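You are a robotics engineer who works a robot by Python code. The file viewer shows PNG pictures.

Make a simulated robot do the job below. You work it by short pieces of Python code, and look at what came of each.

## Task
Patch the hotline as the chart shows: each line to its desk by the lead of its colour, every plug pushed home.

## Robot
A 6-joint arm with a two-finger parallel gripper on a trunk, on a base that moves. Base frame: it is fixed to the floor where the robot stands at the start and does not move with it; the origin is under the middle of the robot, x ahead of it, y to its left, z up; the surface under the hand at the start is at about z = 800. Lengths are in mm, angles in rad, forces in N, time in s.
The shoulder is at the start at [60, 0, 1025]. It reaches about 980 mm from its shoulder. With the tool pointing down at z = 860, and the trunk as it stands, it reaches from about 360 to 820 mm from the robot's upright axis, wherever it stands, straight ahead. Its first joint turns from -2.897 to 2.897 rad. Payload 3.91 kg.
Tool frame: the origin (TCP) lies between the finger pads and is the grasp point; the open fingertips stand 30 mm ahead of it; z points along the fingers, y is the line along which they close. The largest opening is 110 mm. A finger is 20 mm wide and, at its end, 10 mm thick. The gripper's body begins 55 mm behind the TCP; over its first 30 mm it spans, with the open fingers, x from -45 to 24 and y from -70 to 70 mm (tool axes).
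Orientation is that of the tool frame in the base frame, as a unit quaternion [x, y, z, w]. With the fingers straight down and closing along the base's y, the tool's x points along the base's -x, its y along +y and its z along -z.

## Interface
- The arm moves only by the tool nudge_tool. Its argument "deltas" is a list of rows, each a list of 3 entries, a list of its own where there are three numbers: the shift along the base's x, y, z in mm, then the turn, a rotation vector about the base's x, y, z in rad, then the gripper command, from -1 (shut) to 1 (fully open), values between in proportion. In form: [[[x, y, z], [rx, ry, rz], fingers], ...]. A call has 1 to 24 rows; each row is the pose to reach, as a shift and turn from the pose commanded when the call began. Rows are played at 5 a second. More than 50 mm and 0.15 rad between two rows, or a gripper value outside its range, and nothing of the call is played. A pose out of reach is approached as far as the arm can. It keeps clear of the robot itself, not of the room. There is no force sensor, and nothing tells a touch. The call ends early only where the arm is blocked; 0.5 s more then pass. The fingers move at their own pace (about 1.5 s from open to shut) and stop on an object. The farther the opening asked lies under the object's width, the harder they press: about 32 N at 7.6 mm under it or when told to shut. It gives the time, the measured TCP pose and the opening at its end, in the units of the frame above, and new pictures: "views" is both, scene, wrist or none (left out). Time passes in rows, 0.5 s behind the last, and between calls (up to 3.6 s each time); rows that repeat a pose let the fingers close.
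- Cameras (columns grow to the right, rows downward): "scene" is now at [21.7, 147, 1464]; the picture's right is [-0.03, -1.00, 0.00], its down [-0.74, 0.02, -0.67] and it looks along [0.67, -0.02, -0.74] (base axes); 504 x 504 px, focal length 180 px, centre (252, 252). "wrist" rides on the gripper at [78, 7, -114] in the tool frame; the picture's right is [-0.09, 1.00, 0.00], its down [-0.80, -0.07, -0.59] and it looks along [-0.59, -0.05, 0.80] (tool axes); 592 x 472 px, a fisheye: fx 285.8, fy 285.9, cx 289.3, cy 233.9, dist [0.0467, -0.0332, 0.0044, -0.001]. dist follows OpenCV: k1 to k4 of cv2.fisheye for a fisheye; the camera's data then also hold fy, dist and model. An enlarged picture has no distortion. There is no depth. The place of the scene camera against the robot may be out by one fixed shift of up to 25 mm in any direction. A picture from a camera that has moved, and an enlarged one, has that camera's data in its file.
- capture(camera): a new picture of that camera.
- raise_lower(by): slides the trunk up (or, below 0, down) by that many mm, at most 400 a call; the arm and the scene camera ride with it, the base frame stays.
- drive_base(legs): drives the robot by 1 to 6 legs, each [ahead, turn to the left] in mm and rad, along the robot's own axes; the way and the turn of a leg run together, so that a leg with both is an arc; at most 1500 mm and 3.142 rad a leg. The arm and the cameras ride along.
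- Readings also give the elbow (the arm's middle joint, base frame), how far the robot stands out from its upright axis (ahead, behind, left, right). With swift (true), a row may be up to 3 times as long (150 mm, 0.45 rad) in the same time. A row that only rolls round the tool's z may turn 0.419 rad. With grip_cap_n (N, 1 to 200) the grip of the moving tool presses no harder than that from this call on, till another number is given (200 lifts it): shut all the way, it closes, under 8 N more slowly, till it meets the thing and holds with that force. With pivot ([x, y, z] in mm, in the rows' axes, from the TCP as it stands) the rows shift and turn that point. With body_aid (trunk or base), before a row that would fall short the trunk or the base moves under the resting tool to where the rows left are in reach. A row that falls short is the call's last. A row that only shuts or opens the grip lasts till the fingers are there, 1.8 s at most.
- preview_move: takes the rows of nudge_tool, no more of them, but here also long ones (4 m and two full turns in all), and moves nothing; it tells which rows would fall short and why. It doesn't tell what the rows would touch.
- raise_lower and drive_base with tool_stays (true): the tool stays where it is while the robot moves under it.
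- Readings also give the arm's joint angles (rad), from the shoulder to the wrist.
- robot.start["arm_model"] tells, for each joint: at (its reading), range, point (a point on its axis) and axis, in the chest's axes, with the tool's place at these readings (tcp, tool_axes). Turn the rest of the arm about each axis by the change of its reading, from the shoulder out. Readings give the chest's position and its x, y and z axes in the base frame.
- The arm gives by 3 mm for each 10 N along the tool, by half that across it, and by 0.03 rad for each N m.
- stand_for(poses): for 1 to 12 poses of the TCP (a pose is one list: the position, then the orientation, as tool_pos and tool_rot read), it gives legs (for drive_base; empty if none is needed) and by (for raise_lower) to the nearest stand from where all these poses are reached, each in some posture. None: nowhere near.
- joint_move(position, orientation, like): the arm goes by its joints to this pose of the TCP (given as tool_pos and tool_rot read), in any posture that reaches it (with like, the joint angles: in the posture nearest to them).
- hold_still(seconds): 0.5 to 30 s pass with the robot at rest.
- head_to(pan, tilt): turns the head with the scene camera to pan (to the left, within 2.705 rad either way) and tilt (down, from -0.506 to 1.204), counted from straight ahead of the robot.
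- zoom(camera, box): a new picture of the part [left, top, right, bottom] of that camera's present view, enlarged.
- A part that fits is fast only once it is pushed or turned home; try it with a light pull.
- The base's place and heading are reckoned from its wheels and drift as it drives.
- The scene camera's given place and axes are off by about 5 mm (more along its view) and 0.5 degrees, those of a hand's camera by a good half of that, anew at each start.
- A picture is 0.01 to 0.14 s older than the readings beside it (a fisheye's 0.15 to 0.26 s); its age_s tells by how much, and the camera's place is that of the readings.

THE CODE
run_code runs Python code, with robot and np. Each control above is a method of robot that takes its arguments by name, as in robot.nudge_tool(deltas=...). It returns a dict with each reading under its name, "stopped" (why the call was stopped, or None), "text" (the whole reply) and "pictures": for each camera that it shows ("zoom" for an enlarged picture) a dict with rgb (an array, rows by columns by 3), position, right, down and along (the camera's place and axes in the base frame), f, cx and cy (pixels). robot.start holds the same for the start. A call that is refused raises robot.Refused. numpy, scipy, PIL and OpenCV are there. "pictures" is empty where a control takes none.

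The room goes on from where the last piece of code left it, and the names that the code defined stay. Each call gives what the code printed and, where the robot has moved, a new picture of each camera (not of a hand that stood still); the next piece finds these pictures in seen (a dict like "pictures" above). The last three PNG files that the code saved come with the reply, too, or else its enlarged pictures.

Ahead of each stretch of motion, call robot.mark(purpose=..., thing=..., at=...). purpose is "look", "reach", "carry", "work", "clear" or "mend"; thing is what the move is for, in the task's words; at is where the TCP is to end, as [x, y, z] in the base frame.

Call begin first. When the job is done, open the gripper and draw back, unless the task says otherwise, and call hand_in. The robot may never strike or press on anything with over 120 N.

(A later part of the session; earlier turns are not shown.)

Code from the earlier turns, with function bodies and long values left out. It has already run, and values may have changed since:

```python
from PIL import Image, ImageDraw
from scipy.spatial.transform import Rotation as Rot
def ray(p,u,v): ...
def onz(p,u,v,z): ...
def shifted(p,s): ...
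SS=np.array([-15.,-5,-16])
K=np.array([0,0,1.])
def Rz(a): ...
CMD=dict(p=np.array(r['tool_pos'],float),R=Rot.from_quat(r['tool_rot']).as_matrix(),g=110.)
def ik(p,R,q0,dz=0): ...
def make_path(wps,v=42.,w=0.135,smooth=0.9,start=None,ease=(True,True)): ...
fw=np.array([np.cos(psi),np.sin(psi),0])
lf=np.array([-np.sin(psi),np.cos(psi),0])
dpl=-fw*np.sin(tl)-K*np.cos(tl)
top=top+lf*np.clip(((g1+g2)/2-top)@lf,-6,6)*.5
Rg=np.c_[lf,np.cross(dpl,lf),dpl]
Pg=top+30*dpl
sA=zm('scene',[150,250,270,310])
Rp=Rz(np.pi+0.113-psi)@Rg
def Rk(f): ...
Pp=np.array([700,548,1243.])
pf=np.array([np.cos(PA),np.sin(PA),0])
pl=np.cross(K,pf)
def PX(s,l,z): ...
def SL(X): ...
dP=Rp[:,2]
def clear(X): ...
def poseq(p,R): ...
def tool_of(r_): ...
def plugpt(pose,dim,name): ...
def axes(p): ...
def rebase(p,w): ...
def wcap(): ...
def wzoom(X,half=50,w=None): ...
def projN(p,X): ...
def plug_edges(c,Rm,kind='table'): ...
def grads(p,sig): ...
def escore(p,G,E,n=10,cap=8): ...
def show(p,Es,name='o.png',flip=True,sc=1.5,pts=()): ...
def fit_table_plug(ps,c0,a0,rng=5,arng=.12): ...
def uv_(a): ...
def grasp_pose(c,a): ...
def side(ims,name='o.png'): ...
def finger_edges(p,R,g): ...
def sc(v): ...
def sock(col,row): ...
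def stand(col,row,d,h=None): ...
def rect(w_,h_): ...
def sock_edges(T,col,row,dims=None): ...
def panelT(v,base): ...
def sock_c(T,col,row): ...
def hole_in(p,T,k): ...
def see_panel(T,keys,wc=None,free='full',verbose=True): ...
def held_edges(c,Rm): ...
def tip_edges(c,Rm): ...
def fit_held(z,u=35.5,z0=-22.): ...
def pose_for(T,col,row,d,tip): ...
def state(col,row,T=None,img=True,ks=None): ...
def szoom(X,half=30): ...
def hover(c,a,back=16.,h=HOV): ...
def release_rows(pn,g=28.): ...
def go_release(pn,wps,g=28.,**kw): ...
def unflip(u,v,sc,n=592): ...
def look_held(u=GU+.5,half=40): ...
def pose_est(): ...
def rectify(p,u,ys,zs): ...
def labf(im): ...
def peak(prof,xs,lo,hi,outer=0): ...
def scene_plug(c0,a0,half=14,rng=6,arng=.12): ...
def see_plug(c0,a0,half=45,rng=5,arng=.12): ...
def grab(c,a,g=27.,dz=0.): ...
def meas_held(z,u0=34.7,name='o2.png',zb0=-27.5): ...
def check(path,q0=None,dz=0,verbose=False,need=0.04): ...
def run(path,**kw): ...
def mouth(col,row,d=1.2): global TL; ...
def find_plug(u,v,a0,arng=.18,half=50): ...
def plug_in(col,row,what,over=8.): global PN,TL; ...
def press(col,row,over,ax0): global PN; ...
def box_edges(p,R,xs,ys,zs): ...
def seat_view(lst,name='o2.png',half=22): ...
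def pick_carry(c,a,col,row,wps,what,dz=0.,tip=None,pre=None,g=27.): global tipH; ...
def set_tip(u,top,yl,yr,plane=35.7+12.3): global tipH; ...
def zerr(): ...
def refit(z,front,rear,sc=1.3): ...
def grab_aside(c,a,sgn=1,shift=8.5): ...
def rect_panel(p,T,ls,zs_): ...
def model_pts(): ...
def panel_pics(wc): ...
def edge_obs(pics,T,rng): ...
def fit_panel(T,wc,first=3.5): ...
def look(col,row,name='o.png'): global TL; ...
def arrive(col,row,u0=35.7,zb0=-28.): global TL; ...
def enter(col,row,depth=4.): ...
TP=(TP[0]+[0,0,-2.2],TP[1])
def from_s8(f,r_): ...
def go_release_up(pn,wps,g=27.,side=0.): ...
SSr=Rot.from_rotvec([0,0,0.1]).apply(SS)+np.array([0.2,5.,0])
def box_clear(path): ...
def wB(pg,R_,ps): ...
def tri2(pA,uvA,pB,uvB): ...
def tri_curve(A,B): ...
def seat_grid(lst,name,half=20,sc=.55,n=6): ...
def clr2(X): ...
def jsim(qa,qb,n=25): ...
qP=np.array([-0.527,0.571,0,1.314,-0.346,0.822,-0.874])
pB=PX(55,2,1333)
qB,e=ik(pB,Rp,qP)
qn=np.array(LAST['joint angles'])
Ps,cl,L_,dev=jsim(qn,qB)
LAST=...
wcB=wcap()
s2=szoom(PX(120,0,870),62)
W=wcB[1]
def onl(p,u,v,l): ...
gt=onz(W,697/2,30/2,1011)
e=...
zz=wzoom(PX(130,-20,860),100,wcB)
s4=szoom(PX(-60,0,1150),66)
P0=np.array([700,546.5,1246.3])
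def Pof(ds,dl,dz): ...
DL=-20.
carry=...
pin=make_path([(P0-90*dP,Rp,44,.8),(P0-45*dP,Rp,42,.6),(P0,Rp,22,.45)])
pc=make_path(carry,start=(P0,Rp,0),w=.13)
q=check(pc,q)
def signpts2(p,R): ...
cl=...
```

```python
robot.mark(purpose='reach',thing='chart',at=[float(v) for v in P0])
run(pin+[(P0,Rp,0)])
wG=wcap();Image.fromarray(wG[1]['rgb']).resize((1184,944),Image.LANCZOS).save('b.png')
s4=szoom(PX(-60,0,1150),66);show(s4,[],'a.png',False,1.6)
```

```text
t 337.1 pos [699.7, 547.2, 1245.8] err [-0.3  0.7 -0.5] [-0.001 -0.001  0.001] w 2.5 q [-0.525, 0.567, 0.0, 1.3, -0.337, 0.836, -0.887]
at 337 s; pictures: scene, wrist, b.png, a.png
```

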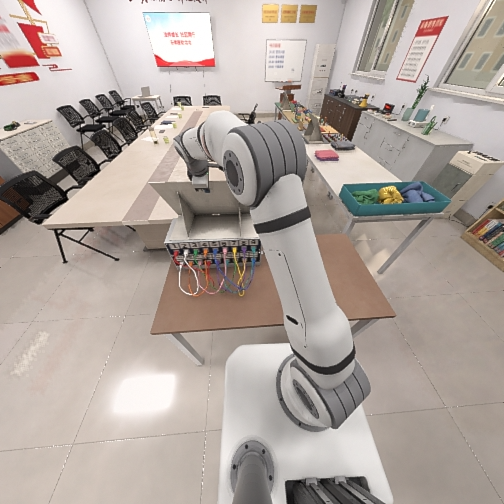

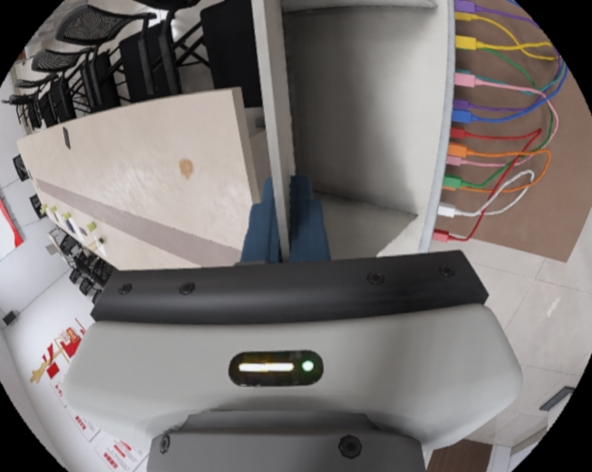

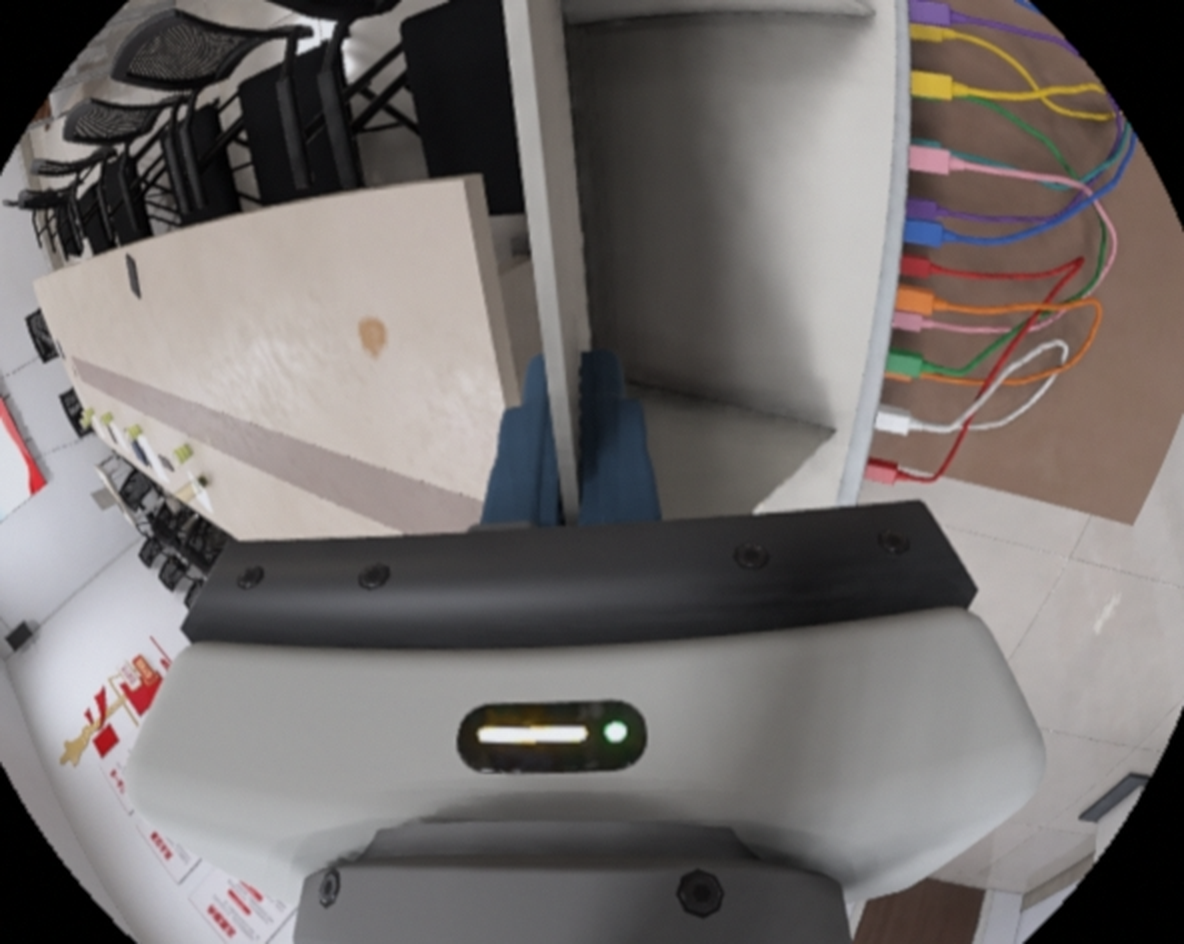

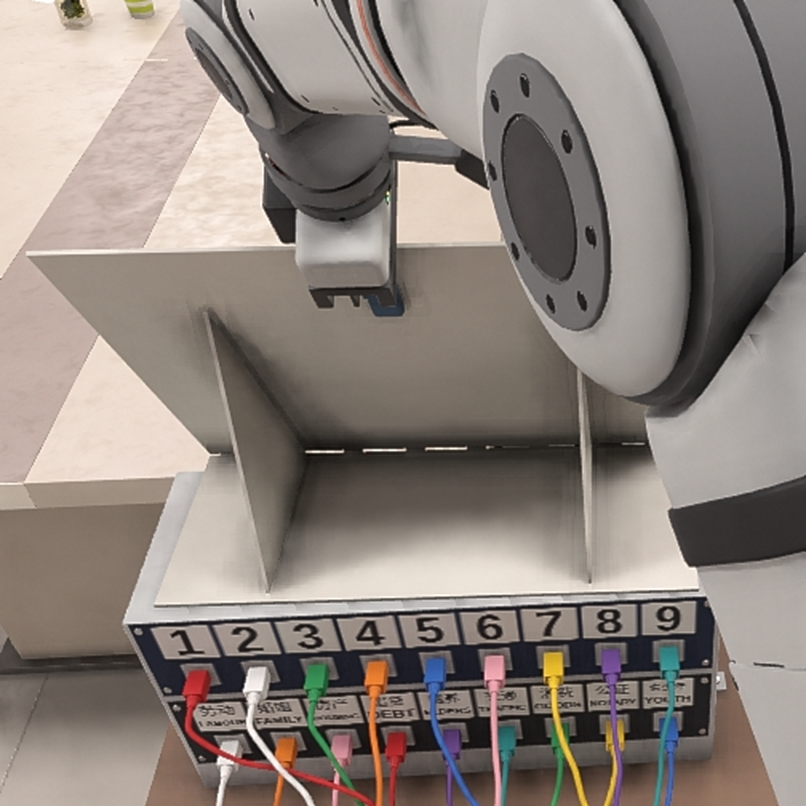

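```python
DS=28.
robot.mark(purpose='carry',thing='chart back to its place on the table',at=[float(v) for v in Pof(DS,DL,0)])
run(pc)
wH=wcap();Image.fromarray(wH[1]['rgb']).resize((1184,944),Image.LANCZOS).save('b.png')
s5=szoom(PX(260,-50,900),90);show(s5,[],'a.png',False,2)
zz=wzoom(PX(200,-60,810),100,wH);show(zz,[],'c.png',False,1.8)
```

```text
t 341.2 pos [546.6, 492.7, 1285.9] err [ 1.1 -0.1  0.2] [ 0.003 -0.001 -0.003] w 3.0 q [-0.607, 0.607, 0.0, 1.121, -0.25, 1.869, 1.058]
t 345.3 pos [372.1, 448.1, 1041.2] err [-0.4  1.  -0.8] [-0.001 -0.004  0.005] w 3.0 q [-0.548, 0.517, 0.0, 2.04, 0.3, 1.058, 1.909]
at 345 s; pictures: scene, wrist, b.png, a.png, c.png
```

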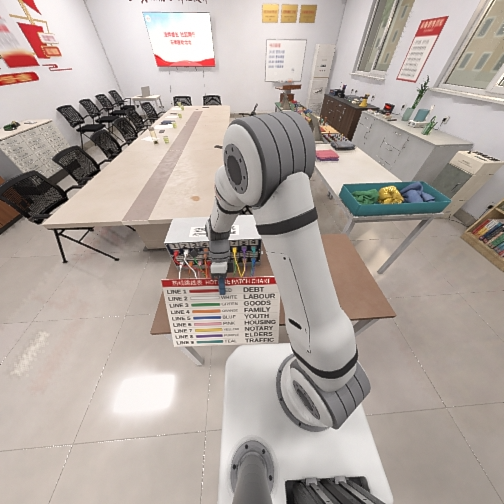

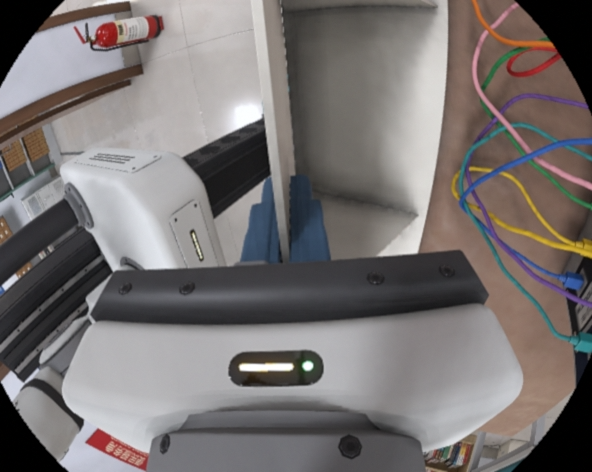

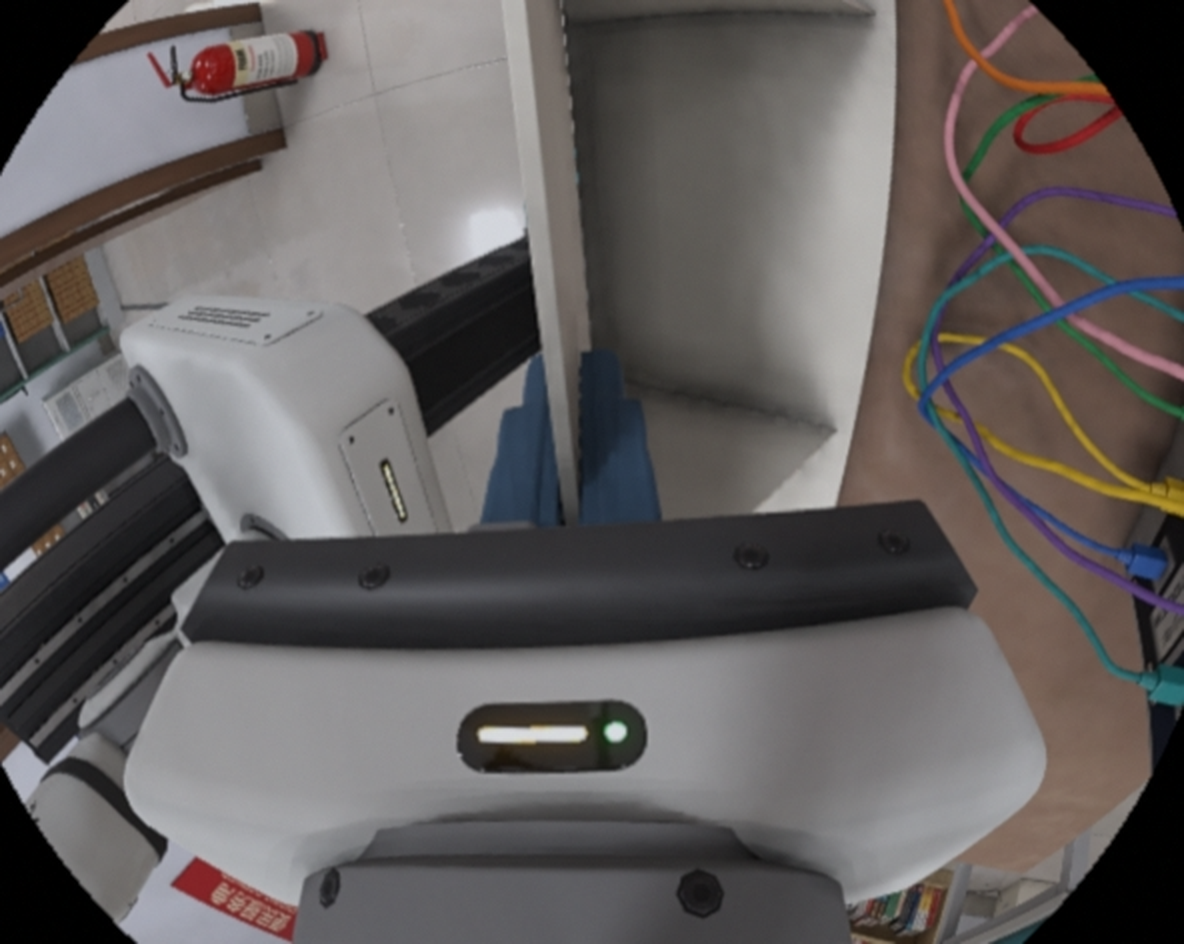

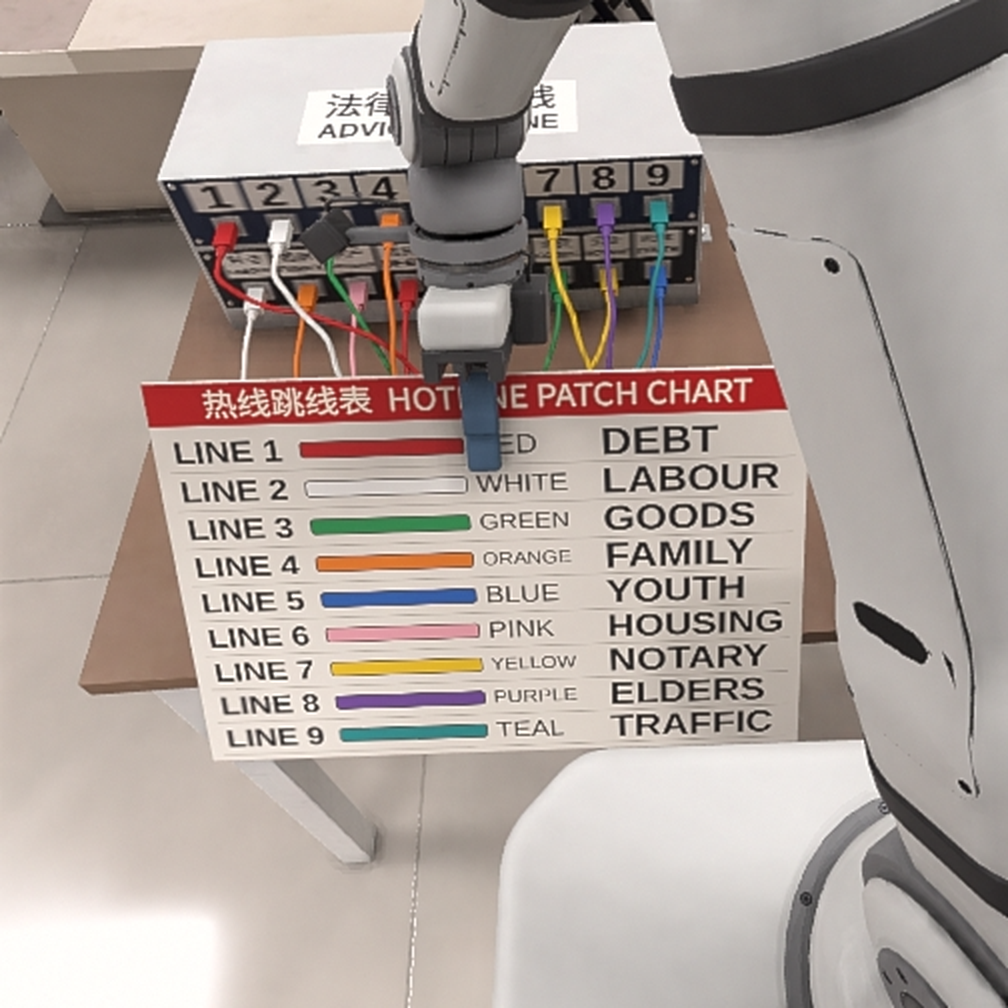

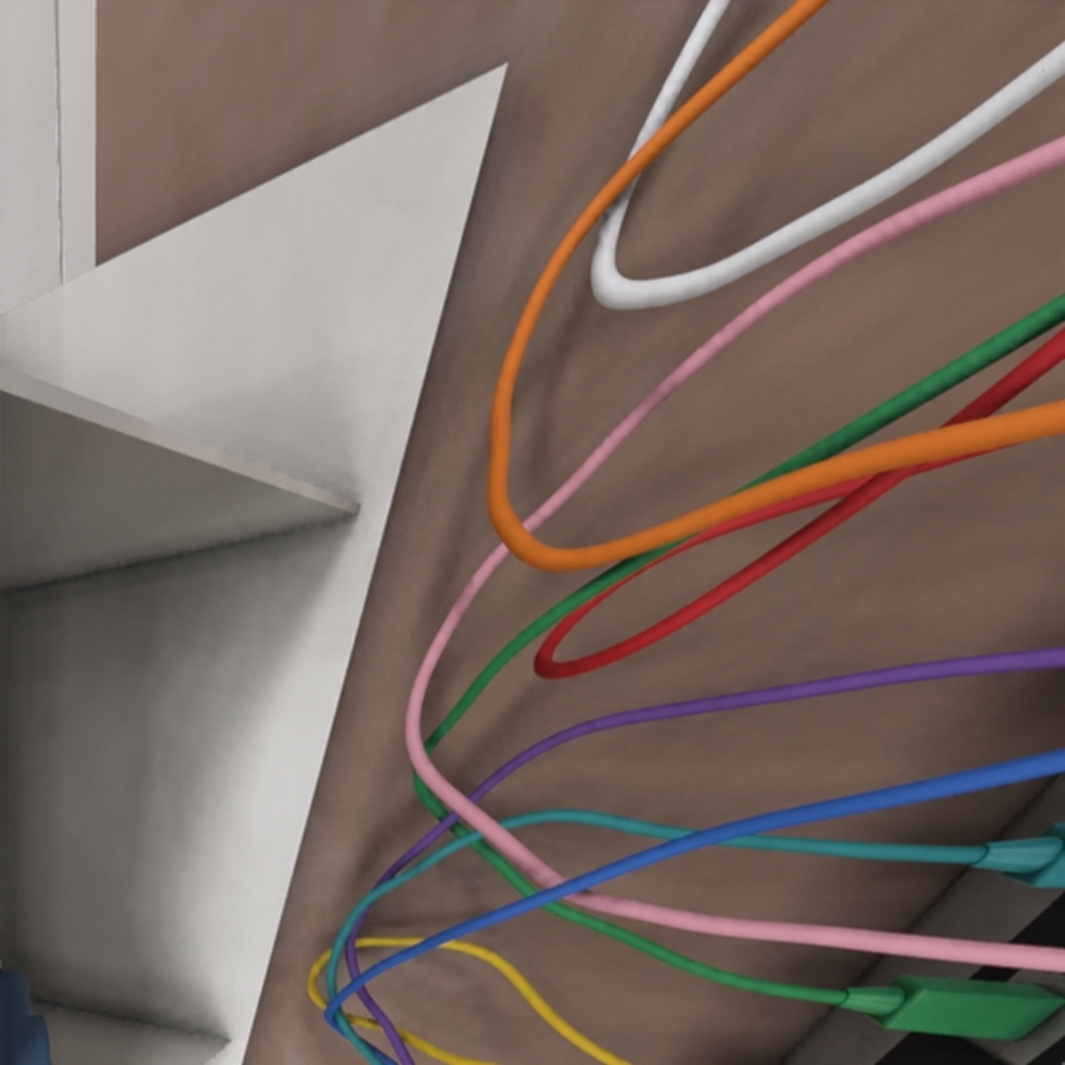

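```python
pa=make_path([(Pof(150,DL,3),Rg,0,.3),(Pof(DS+3,DL,2.5),Rg,0,.36),(Pof(DS,DL,-1.2),Rg,0,.08)])
check(pa);run(pa)
wI=wcap();Image.fromarray(wI[1]['rgb']).resize((1184,944),Image.LANCZOS).save('b.png')
zz=wzoom(PX(110,60,850),110,wI);show(zz,[],'c.png',False,1.8)
zz=wzoom(PX(110,-130,850),70,wI);show(zz,[],'a.png',False,1.8)
print(np.array(LAST['tool_pos'])-Pg)
```

```text
rows 13 min margin 0.54 (row 0) maxstep 0.05 err 0.0000 min|q6| 1.07 end [-0.43  0.75  0.    1.59  0.22  1.29  1.89]
t 348.2 pos [510.3, 465.5, 1035.2] err [-0.9 -0.8 -1.1] [-0.     0.001  0.001] w 3.0 q [-0.429, 0.75, 0.0, 1.595, 0.22, 1.285, 1.89]
[-25.873 -24.399  -2.319]
at 348 s; pictures: scene, wrist, b.png, c.png, a.png
```

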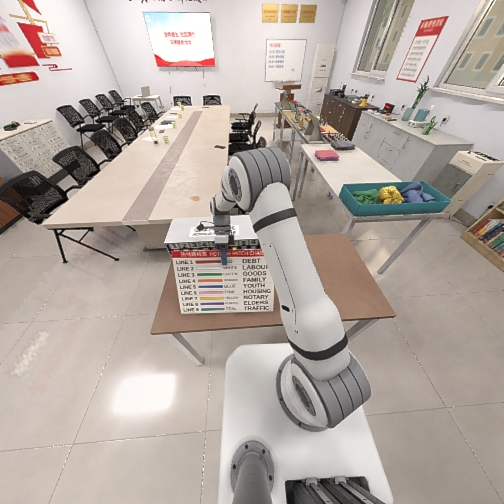

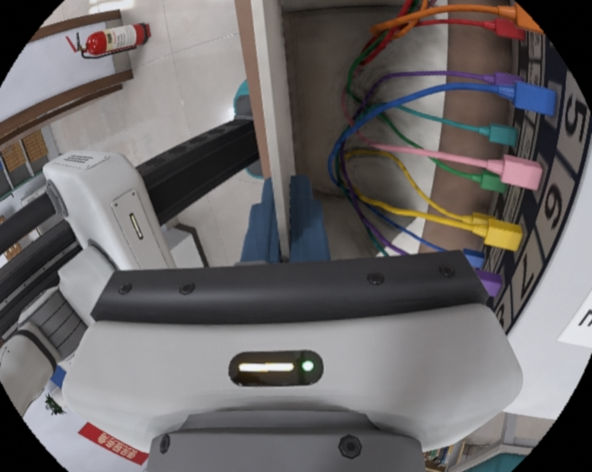

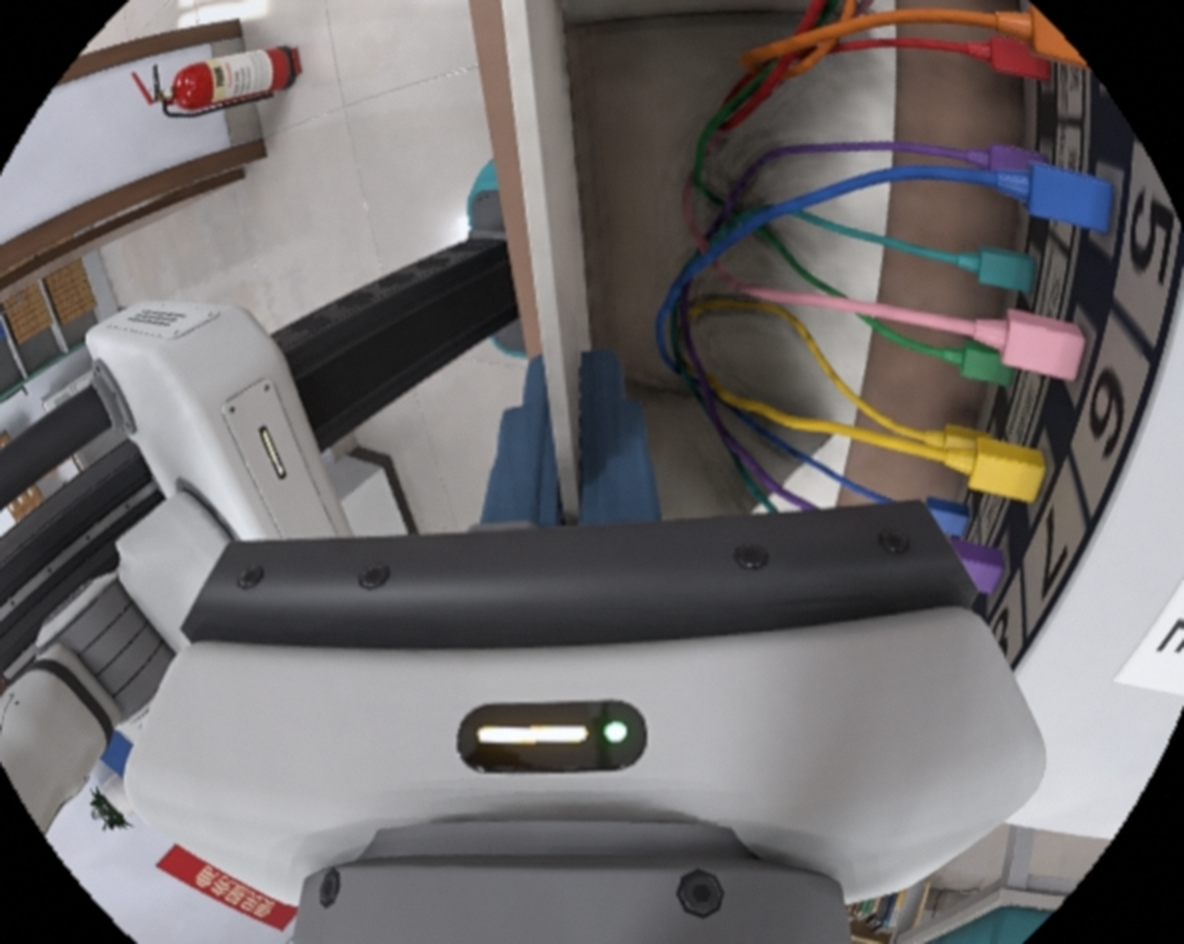

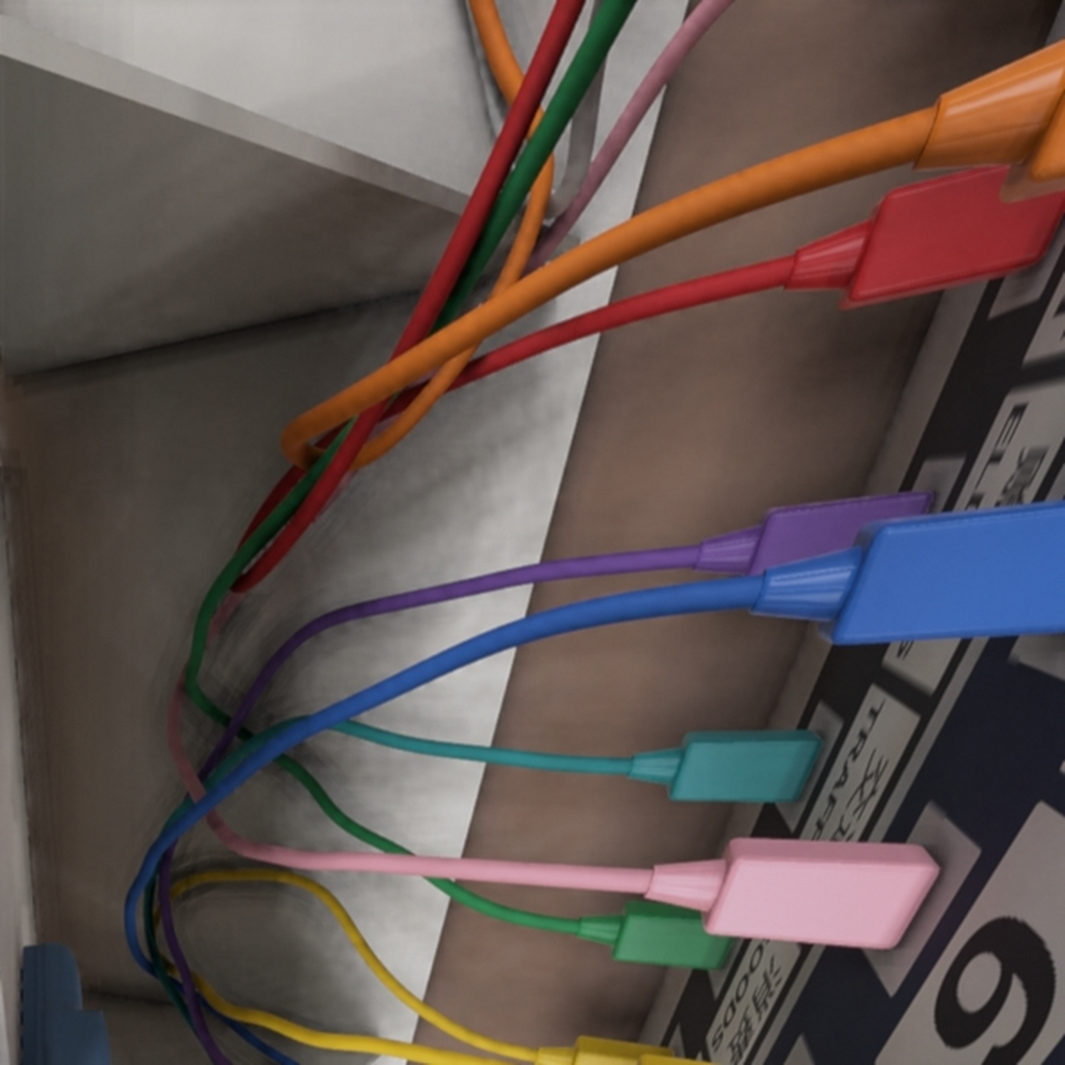

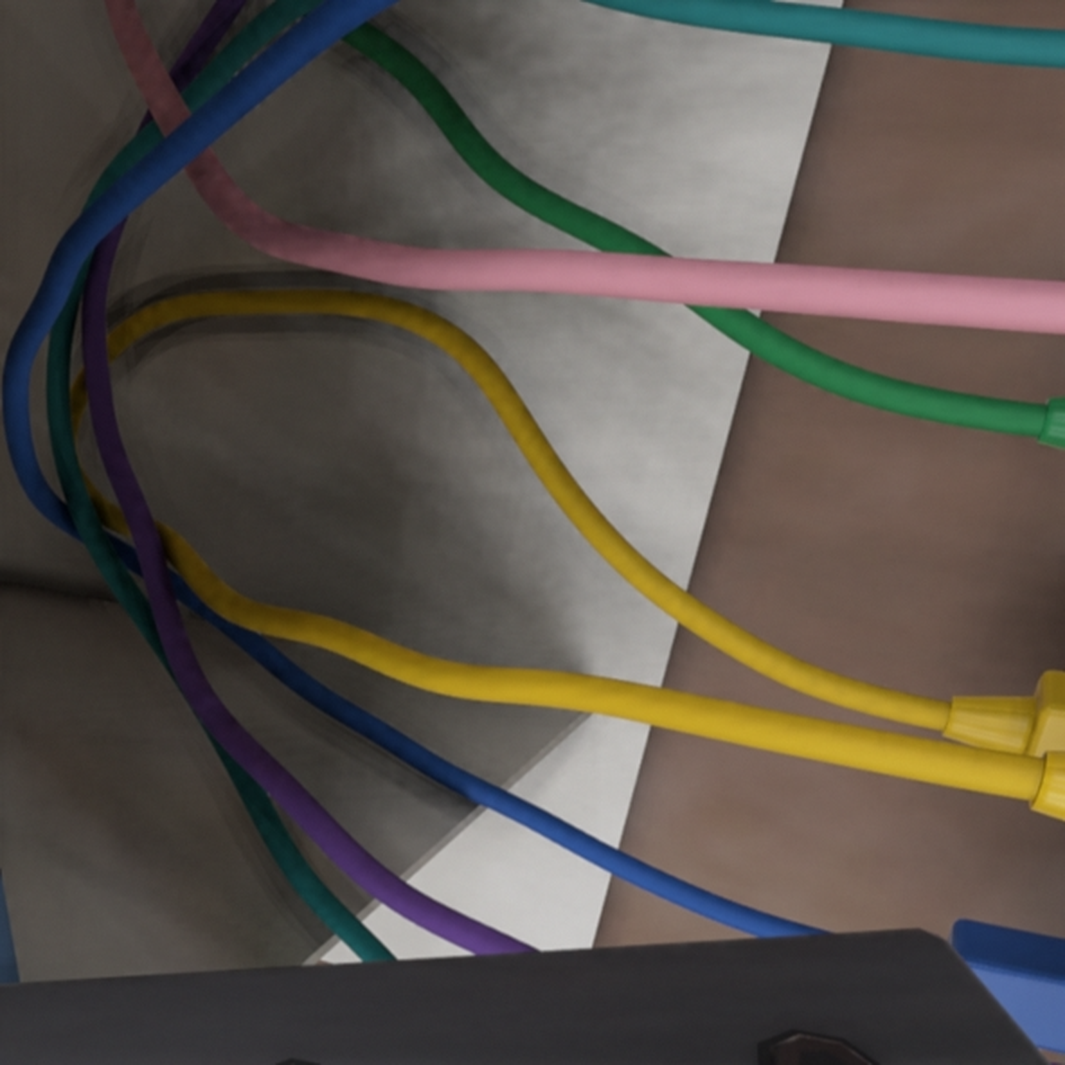

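```python
Pr=CMD['p'].copy();pE=PX(125,85,1215)
pa=[(Pr,Rg,36)]+make_path([(Pr-82*dpl,Rg,46,.6),(pE,Rg,80)],start=(Pr,Rg,36))
check(pa)
tp2=Pr-30*dpl
print([int(min(np.linalg.norm((lambda d:d-np.clip(d@dpl,0,302)*dpl-np.clip(d@lf,-213,213)*lf)(p+R@[0,s_*g/2,30]-tp2)) for s_ in (1,-1))) for p,R,g in pa])
robot.mark(purpose='clear',thing='chart',at=[float(v) for v in pE])
run(pa)
wJ=wcap();Image.fromarray(wJ[1]['rgb']).resize((1184,944),Image.LANCZOS).save('b.png')
s6=szoom(PX(150,-30,920),75);show(s6,[],'a.png',False,2)
```

```text
rows 11 min margin 0.27 (row 10) maxstep 0.07 err 0.0000 min|q6| 1.29 end [-0.62  0.72  0.    1.11  0.3   1.74  2.18]
[17, 18, 19, 20, 22, 34, 49, 69, 88, 101, 106]
t 351.4 pos [497.2, 602.3, 1216.6] err [ 0.2 -0.6  1.6] [-0.004  0.005  0.003] w 80.3 q [-0.62, 0.728, 0.0, 1.103, 0.3, 1.745, 2.182]
at 351 s; pictures: scene, wrist, b.png, a.png
```

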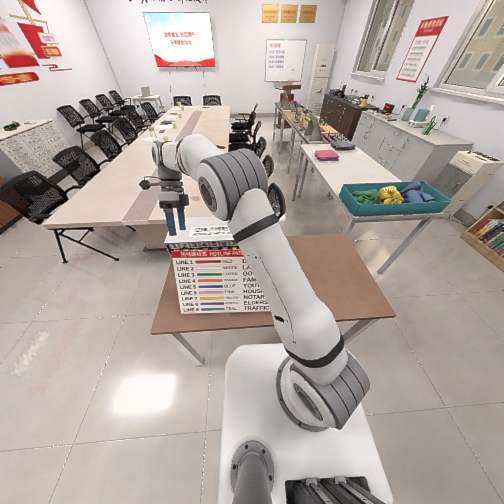

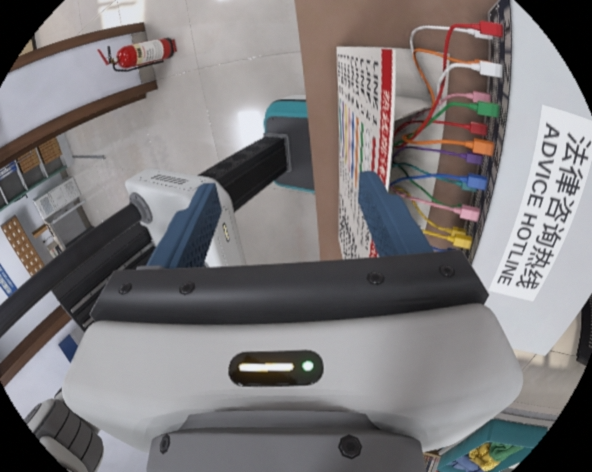

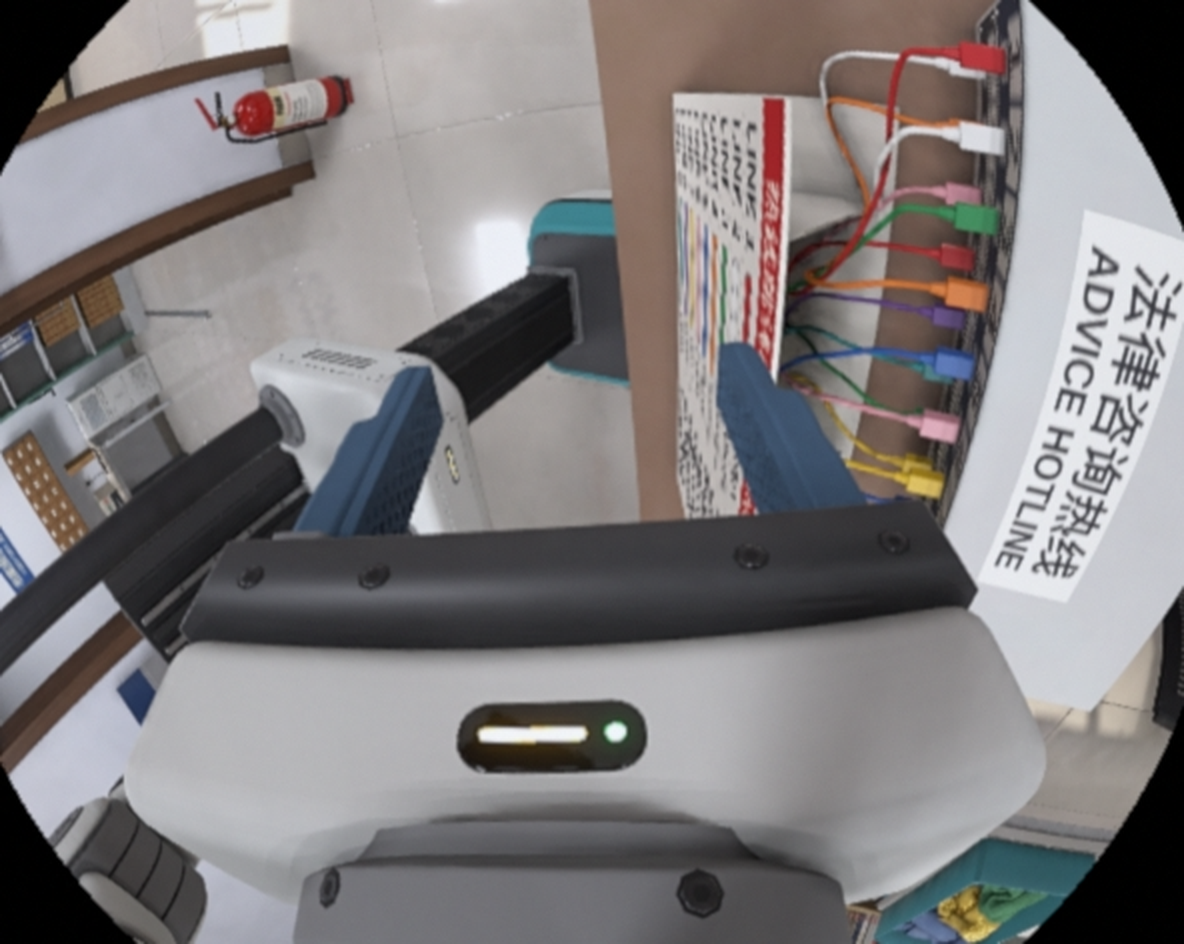

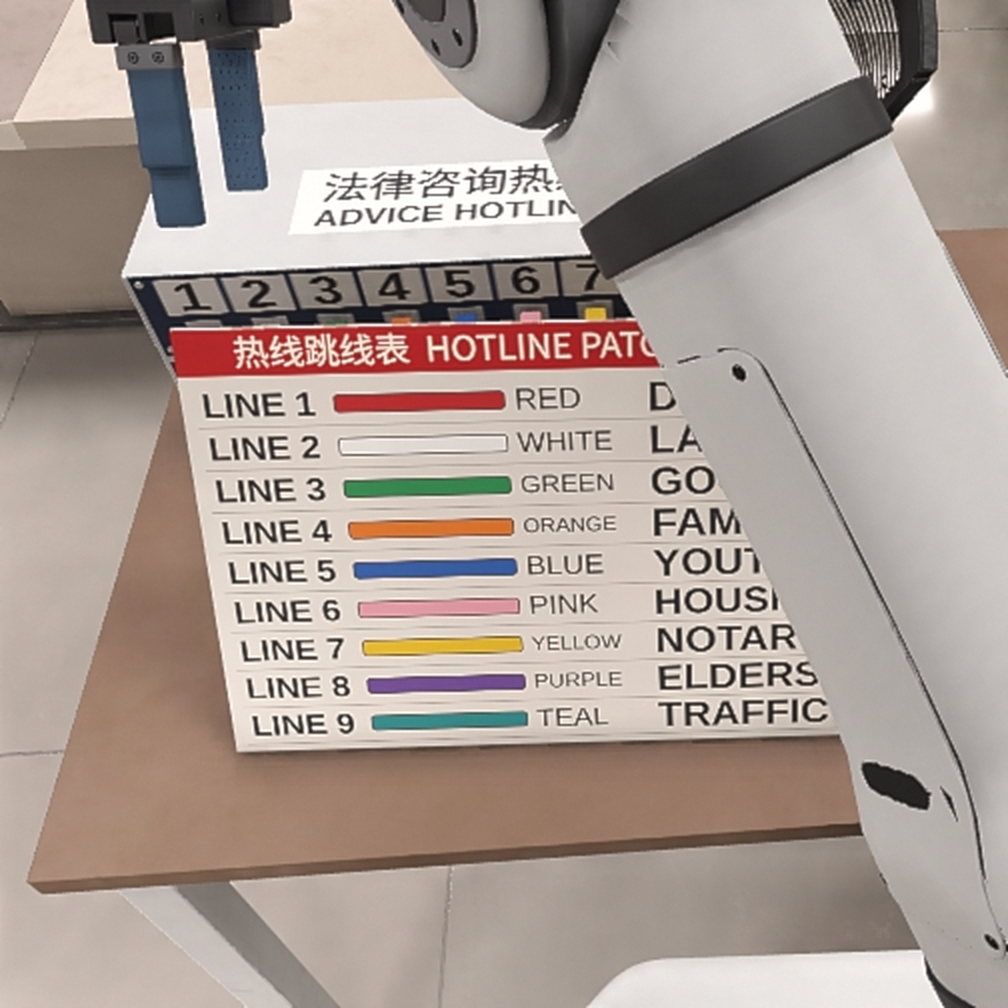

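```python
ims=[]
for k in [(1,'t'),(2,'t'),(3,'t'),(4,'t'),(5,'t'),(6,'t'),(7,'t'),(8,'b')]:
    zz=wzoom(sock_c(TP,*k)-pf*12-K*(45 if k[1]=='t' else 0),22,wJ);ims.append(show(zz,[],None,False,.72))
w_,h_=ims[0].size;im=Image.new('RGB',(w_*4,h_*2))
for i,x in enumerate(ims): im.paste(x,((i%4)*w_,(i//4)*h_))
im.save('b.png')
print('now BL',SL(onz(s6,237/2,752/2,801)).round(1),'TL',SL(onz(s6,170/2,323/2,1063.5)).round(1),'table corner',SL(onz(s6,27/2,884/2,800)).round(1))
print('orig BL',SL(top-152*fw+212.5*lf).round(1),'TL',SL(top+212.5*lf).round(1))
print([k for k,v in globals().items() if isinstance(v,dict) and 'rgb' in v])
s0=robot.start['pictures']['scene'];Image.fromarray(s0['rgb']).resize((1008,1008),Image.LANCZOS).save('a.png')
show(sA,[],'c.png',False,1.6)
```

```text
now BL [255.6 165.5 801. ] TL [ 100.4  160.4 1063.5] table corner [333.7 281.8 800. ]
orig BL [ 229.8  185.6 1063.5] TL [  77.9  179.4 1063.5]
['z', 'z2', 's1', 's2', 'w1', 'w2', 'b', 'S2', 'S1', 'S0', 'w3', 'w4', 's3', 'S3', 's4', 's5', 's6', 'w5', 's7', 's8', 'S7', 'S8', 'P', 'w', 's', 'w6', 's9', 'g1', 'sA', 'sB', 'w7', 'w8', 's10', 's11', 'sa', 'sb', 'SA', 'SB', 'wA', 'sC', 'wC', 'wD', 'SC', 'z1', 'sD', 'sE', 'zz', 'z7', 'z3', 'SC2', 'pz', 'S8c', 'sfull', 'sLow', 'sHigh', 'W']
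at 351 s; pictures: b.png, a.png, c.png
```

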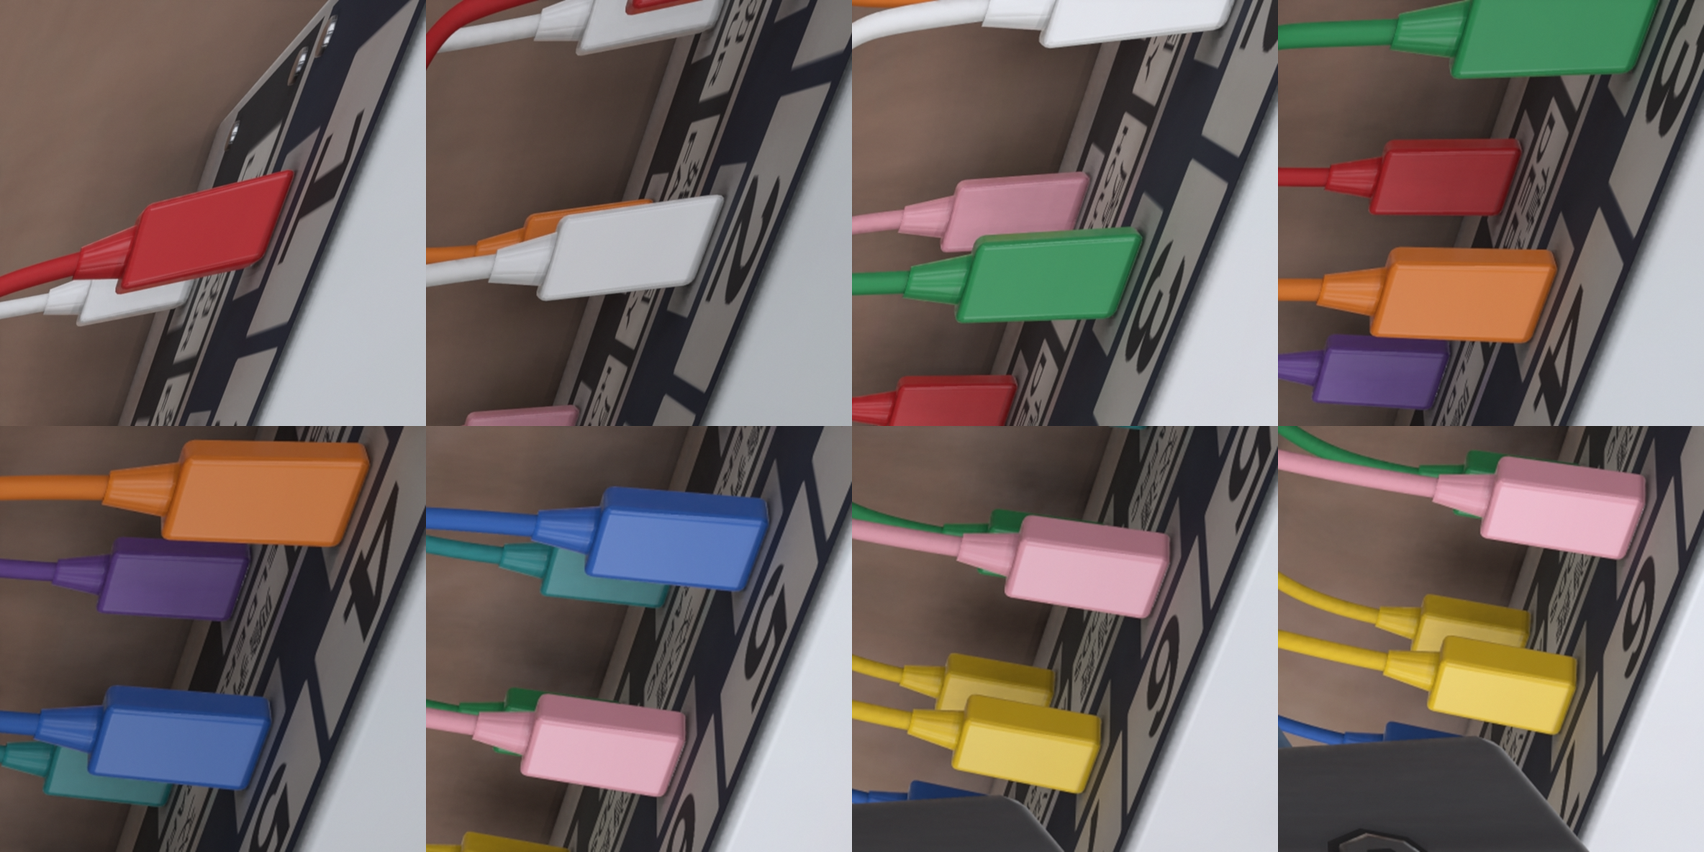

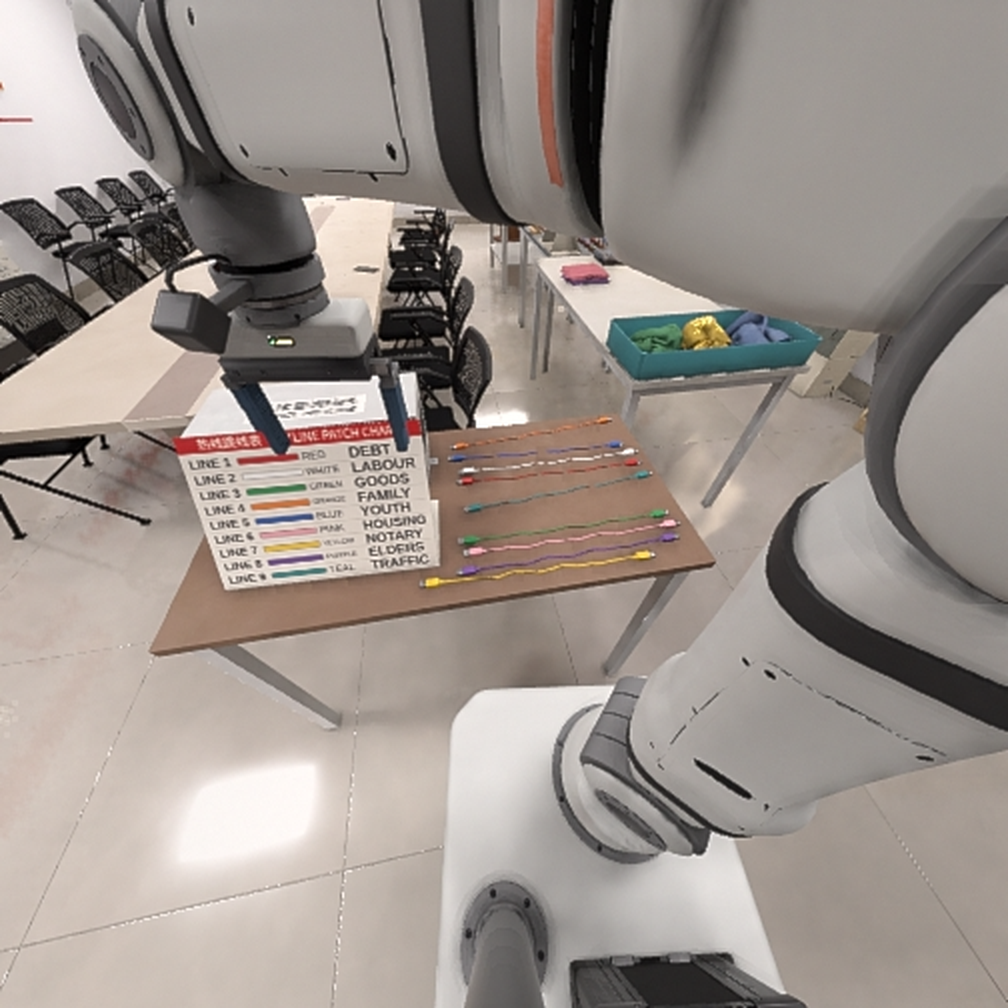

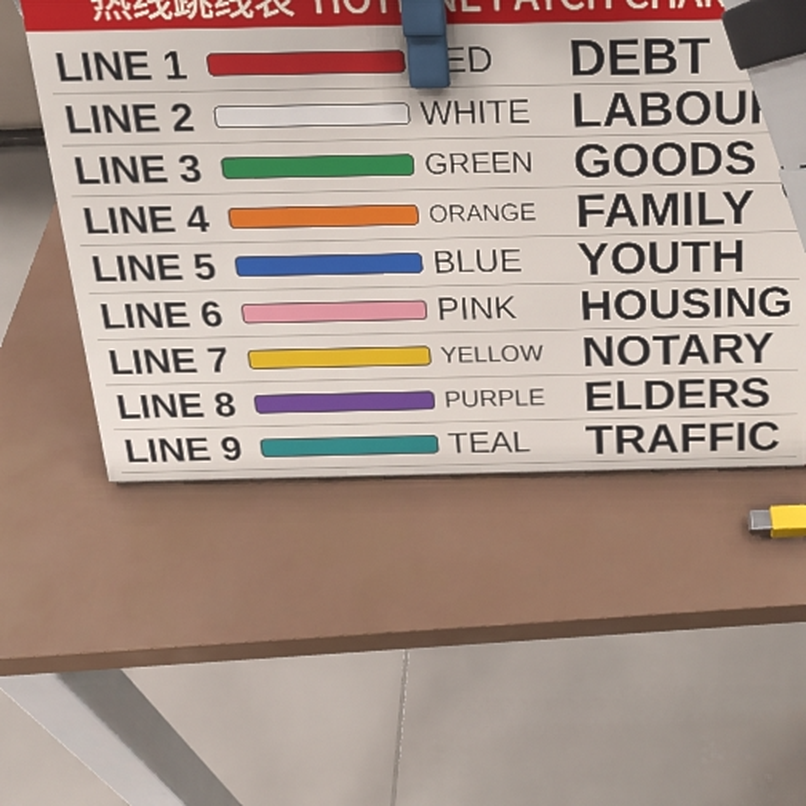

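```python
s0s=shifted(s0,SS)
d0=onz(s0s,225/2,589/2,801)-onz(s0s,150/2,653/2,800);d1=onz(s6,237/2,752/2,801)-onz(s6,27/2,884/2,800)
print(d0.round(1),d1.round(1),np.linalg.norm((d1-d0)[:2]).round(1))
ims=[]
for k in [(3,'b'),(4,'b'),(5,'b'),(6,'b')]:
    zz=wzoom(sock_c(TP,*k)-pf*10,13,wJ);ims.append(show(zz,[],None,False,.8))
side(ims,'b.png')
print(LAST['text'])
```

```text
[123.2 -71.7   1. ] [  93.3 -104.6    1. ] 44.4
t: 351.4
tool_pos: [497.2, 602.3, 1216.6]
tool_rot: [0.648, 0.715, -0.195, -0.174]
gripper_width: 80.3
joint angles: [-0.62, 0.728, 0.0, 1.103, 0.3, 1.745, 2.182]
elbow: [323.6, 375.0, 1449.5]
joints allow a turn about the tool's z of: [0.698, -5.061]
trunk travel left (down, up): [-604.0, 6.0]
robot x, y, heading: [41.8, 171.7, 0.099]
stands out: [665.0, 260.0, 488.0, 263.0]
chest position: [42.8, 170.5, 1178.6]
chest axes: [[0.9949, 0.1006, -0.0003], [-0.1006, 0.9949, -0.0001], [0.0003, 0.0001, 1.0]]
head pan, tilt: [-0.031, 0.833]
at 351 s; pictures: b.png
```

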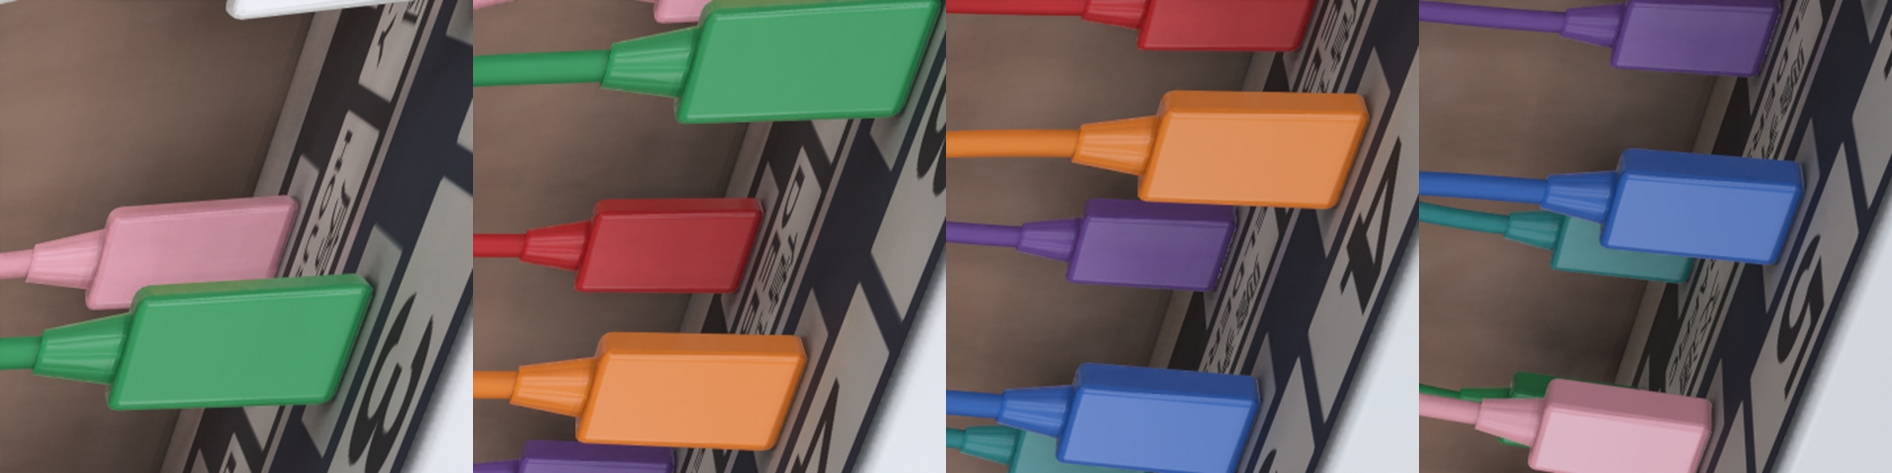

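```python
def rect_top(p,s0_,s1_,l0,l1,z,k=14):
    ss=np.arange(s0_,s1_,-1/k);ll=np.arange(l0,l1,-1/k)
    S_,L_=np.meshgrid(ss,ll);X=PX(0,0,z)[None,None]-S_[...,None]*pf+L_[...,None]*pl
    uv=projN(p,X.reshape(-1,3)).reshape(X.shape[0],X.shape[1],2).astype(np.float32)
    import cv2
    return cv2.remap(p['rgb'],uv[...,0],uv[...,1],cv2.INTER_CUBIC)
ims=[]
for c_ in (3,4,5,6):
    l_=SL(sock_c(TP,c_,'b'))[1];zz=wzoom(sock_c(TP,c_,'b')-pf*12,13,wJ)
    im=Image.fromarray(rect_top(zz,36,-14,l_+11,l_-11,865.2,16));d=ImageDraw.Draw(im)
    for s_ in range(35,-14,-5): d.line([((36-s_)*16,0),((36-s_)*16,14)],fill='yellow');d.text(((36-s_)*16+2,14),str(s_),fill='yellow')
    ims.append(im)
w_,h_=ims[0].size;im=Image.new('RGB',(w_,h_*4))
for i,x in enumerate(ims): im.paste(x,(0,i*h_))
im.save('b.png')
ims=[]
for nm in ('S0','S1','S2','S3','s7','s8','s9','S7'):
    p=globals()[nm];print(nm,p['position'].round(0),round(p['f']),p['rgb'].shape);ims.append(Image.fromarray(p['rgb']).resize((450,450)))
im=Image.new('RGB',(1800,900))
for i,x in enumerate(ims): im.paste(x,((i%4)*450,(i//4)*450))
im.save('a.png');print(sA['position'],SS,SSr)
```

```text
S0 [   7.  142. 1448.] 180 (504, 504, 3)
S1 [   7.  142. 1448.] 567 (504, 504, 3)
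S2 [   7.  142. 1448.] 567 (504, 504, 3)
S3 [ 133.  148. 1448.] 567 (504, 504, 3)
s7 [  50.  319. 1464.] 567 (504, 504, 3)
s8 [  50.  319. 1464.] 648 (504, 504, 3)
s9 [  50.  319. 1464.] 648 (504, 504, 3)
S7 [  35.  313. 1448.] 567 (504, 504, 3)
[  50.1  319.1 1463.9] [-15.  -5. -16.] [-14.226  -1.473 -16.   ]
at 351 s; pictures: b.png, a.png
```

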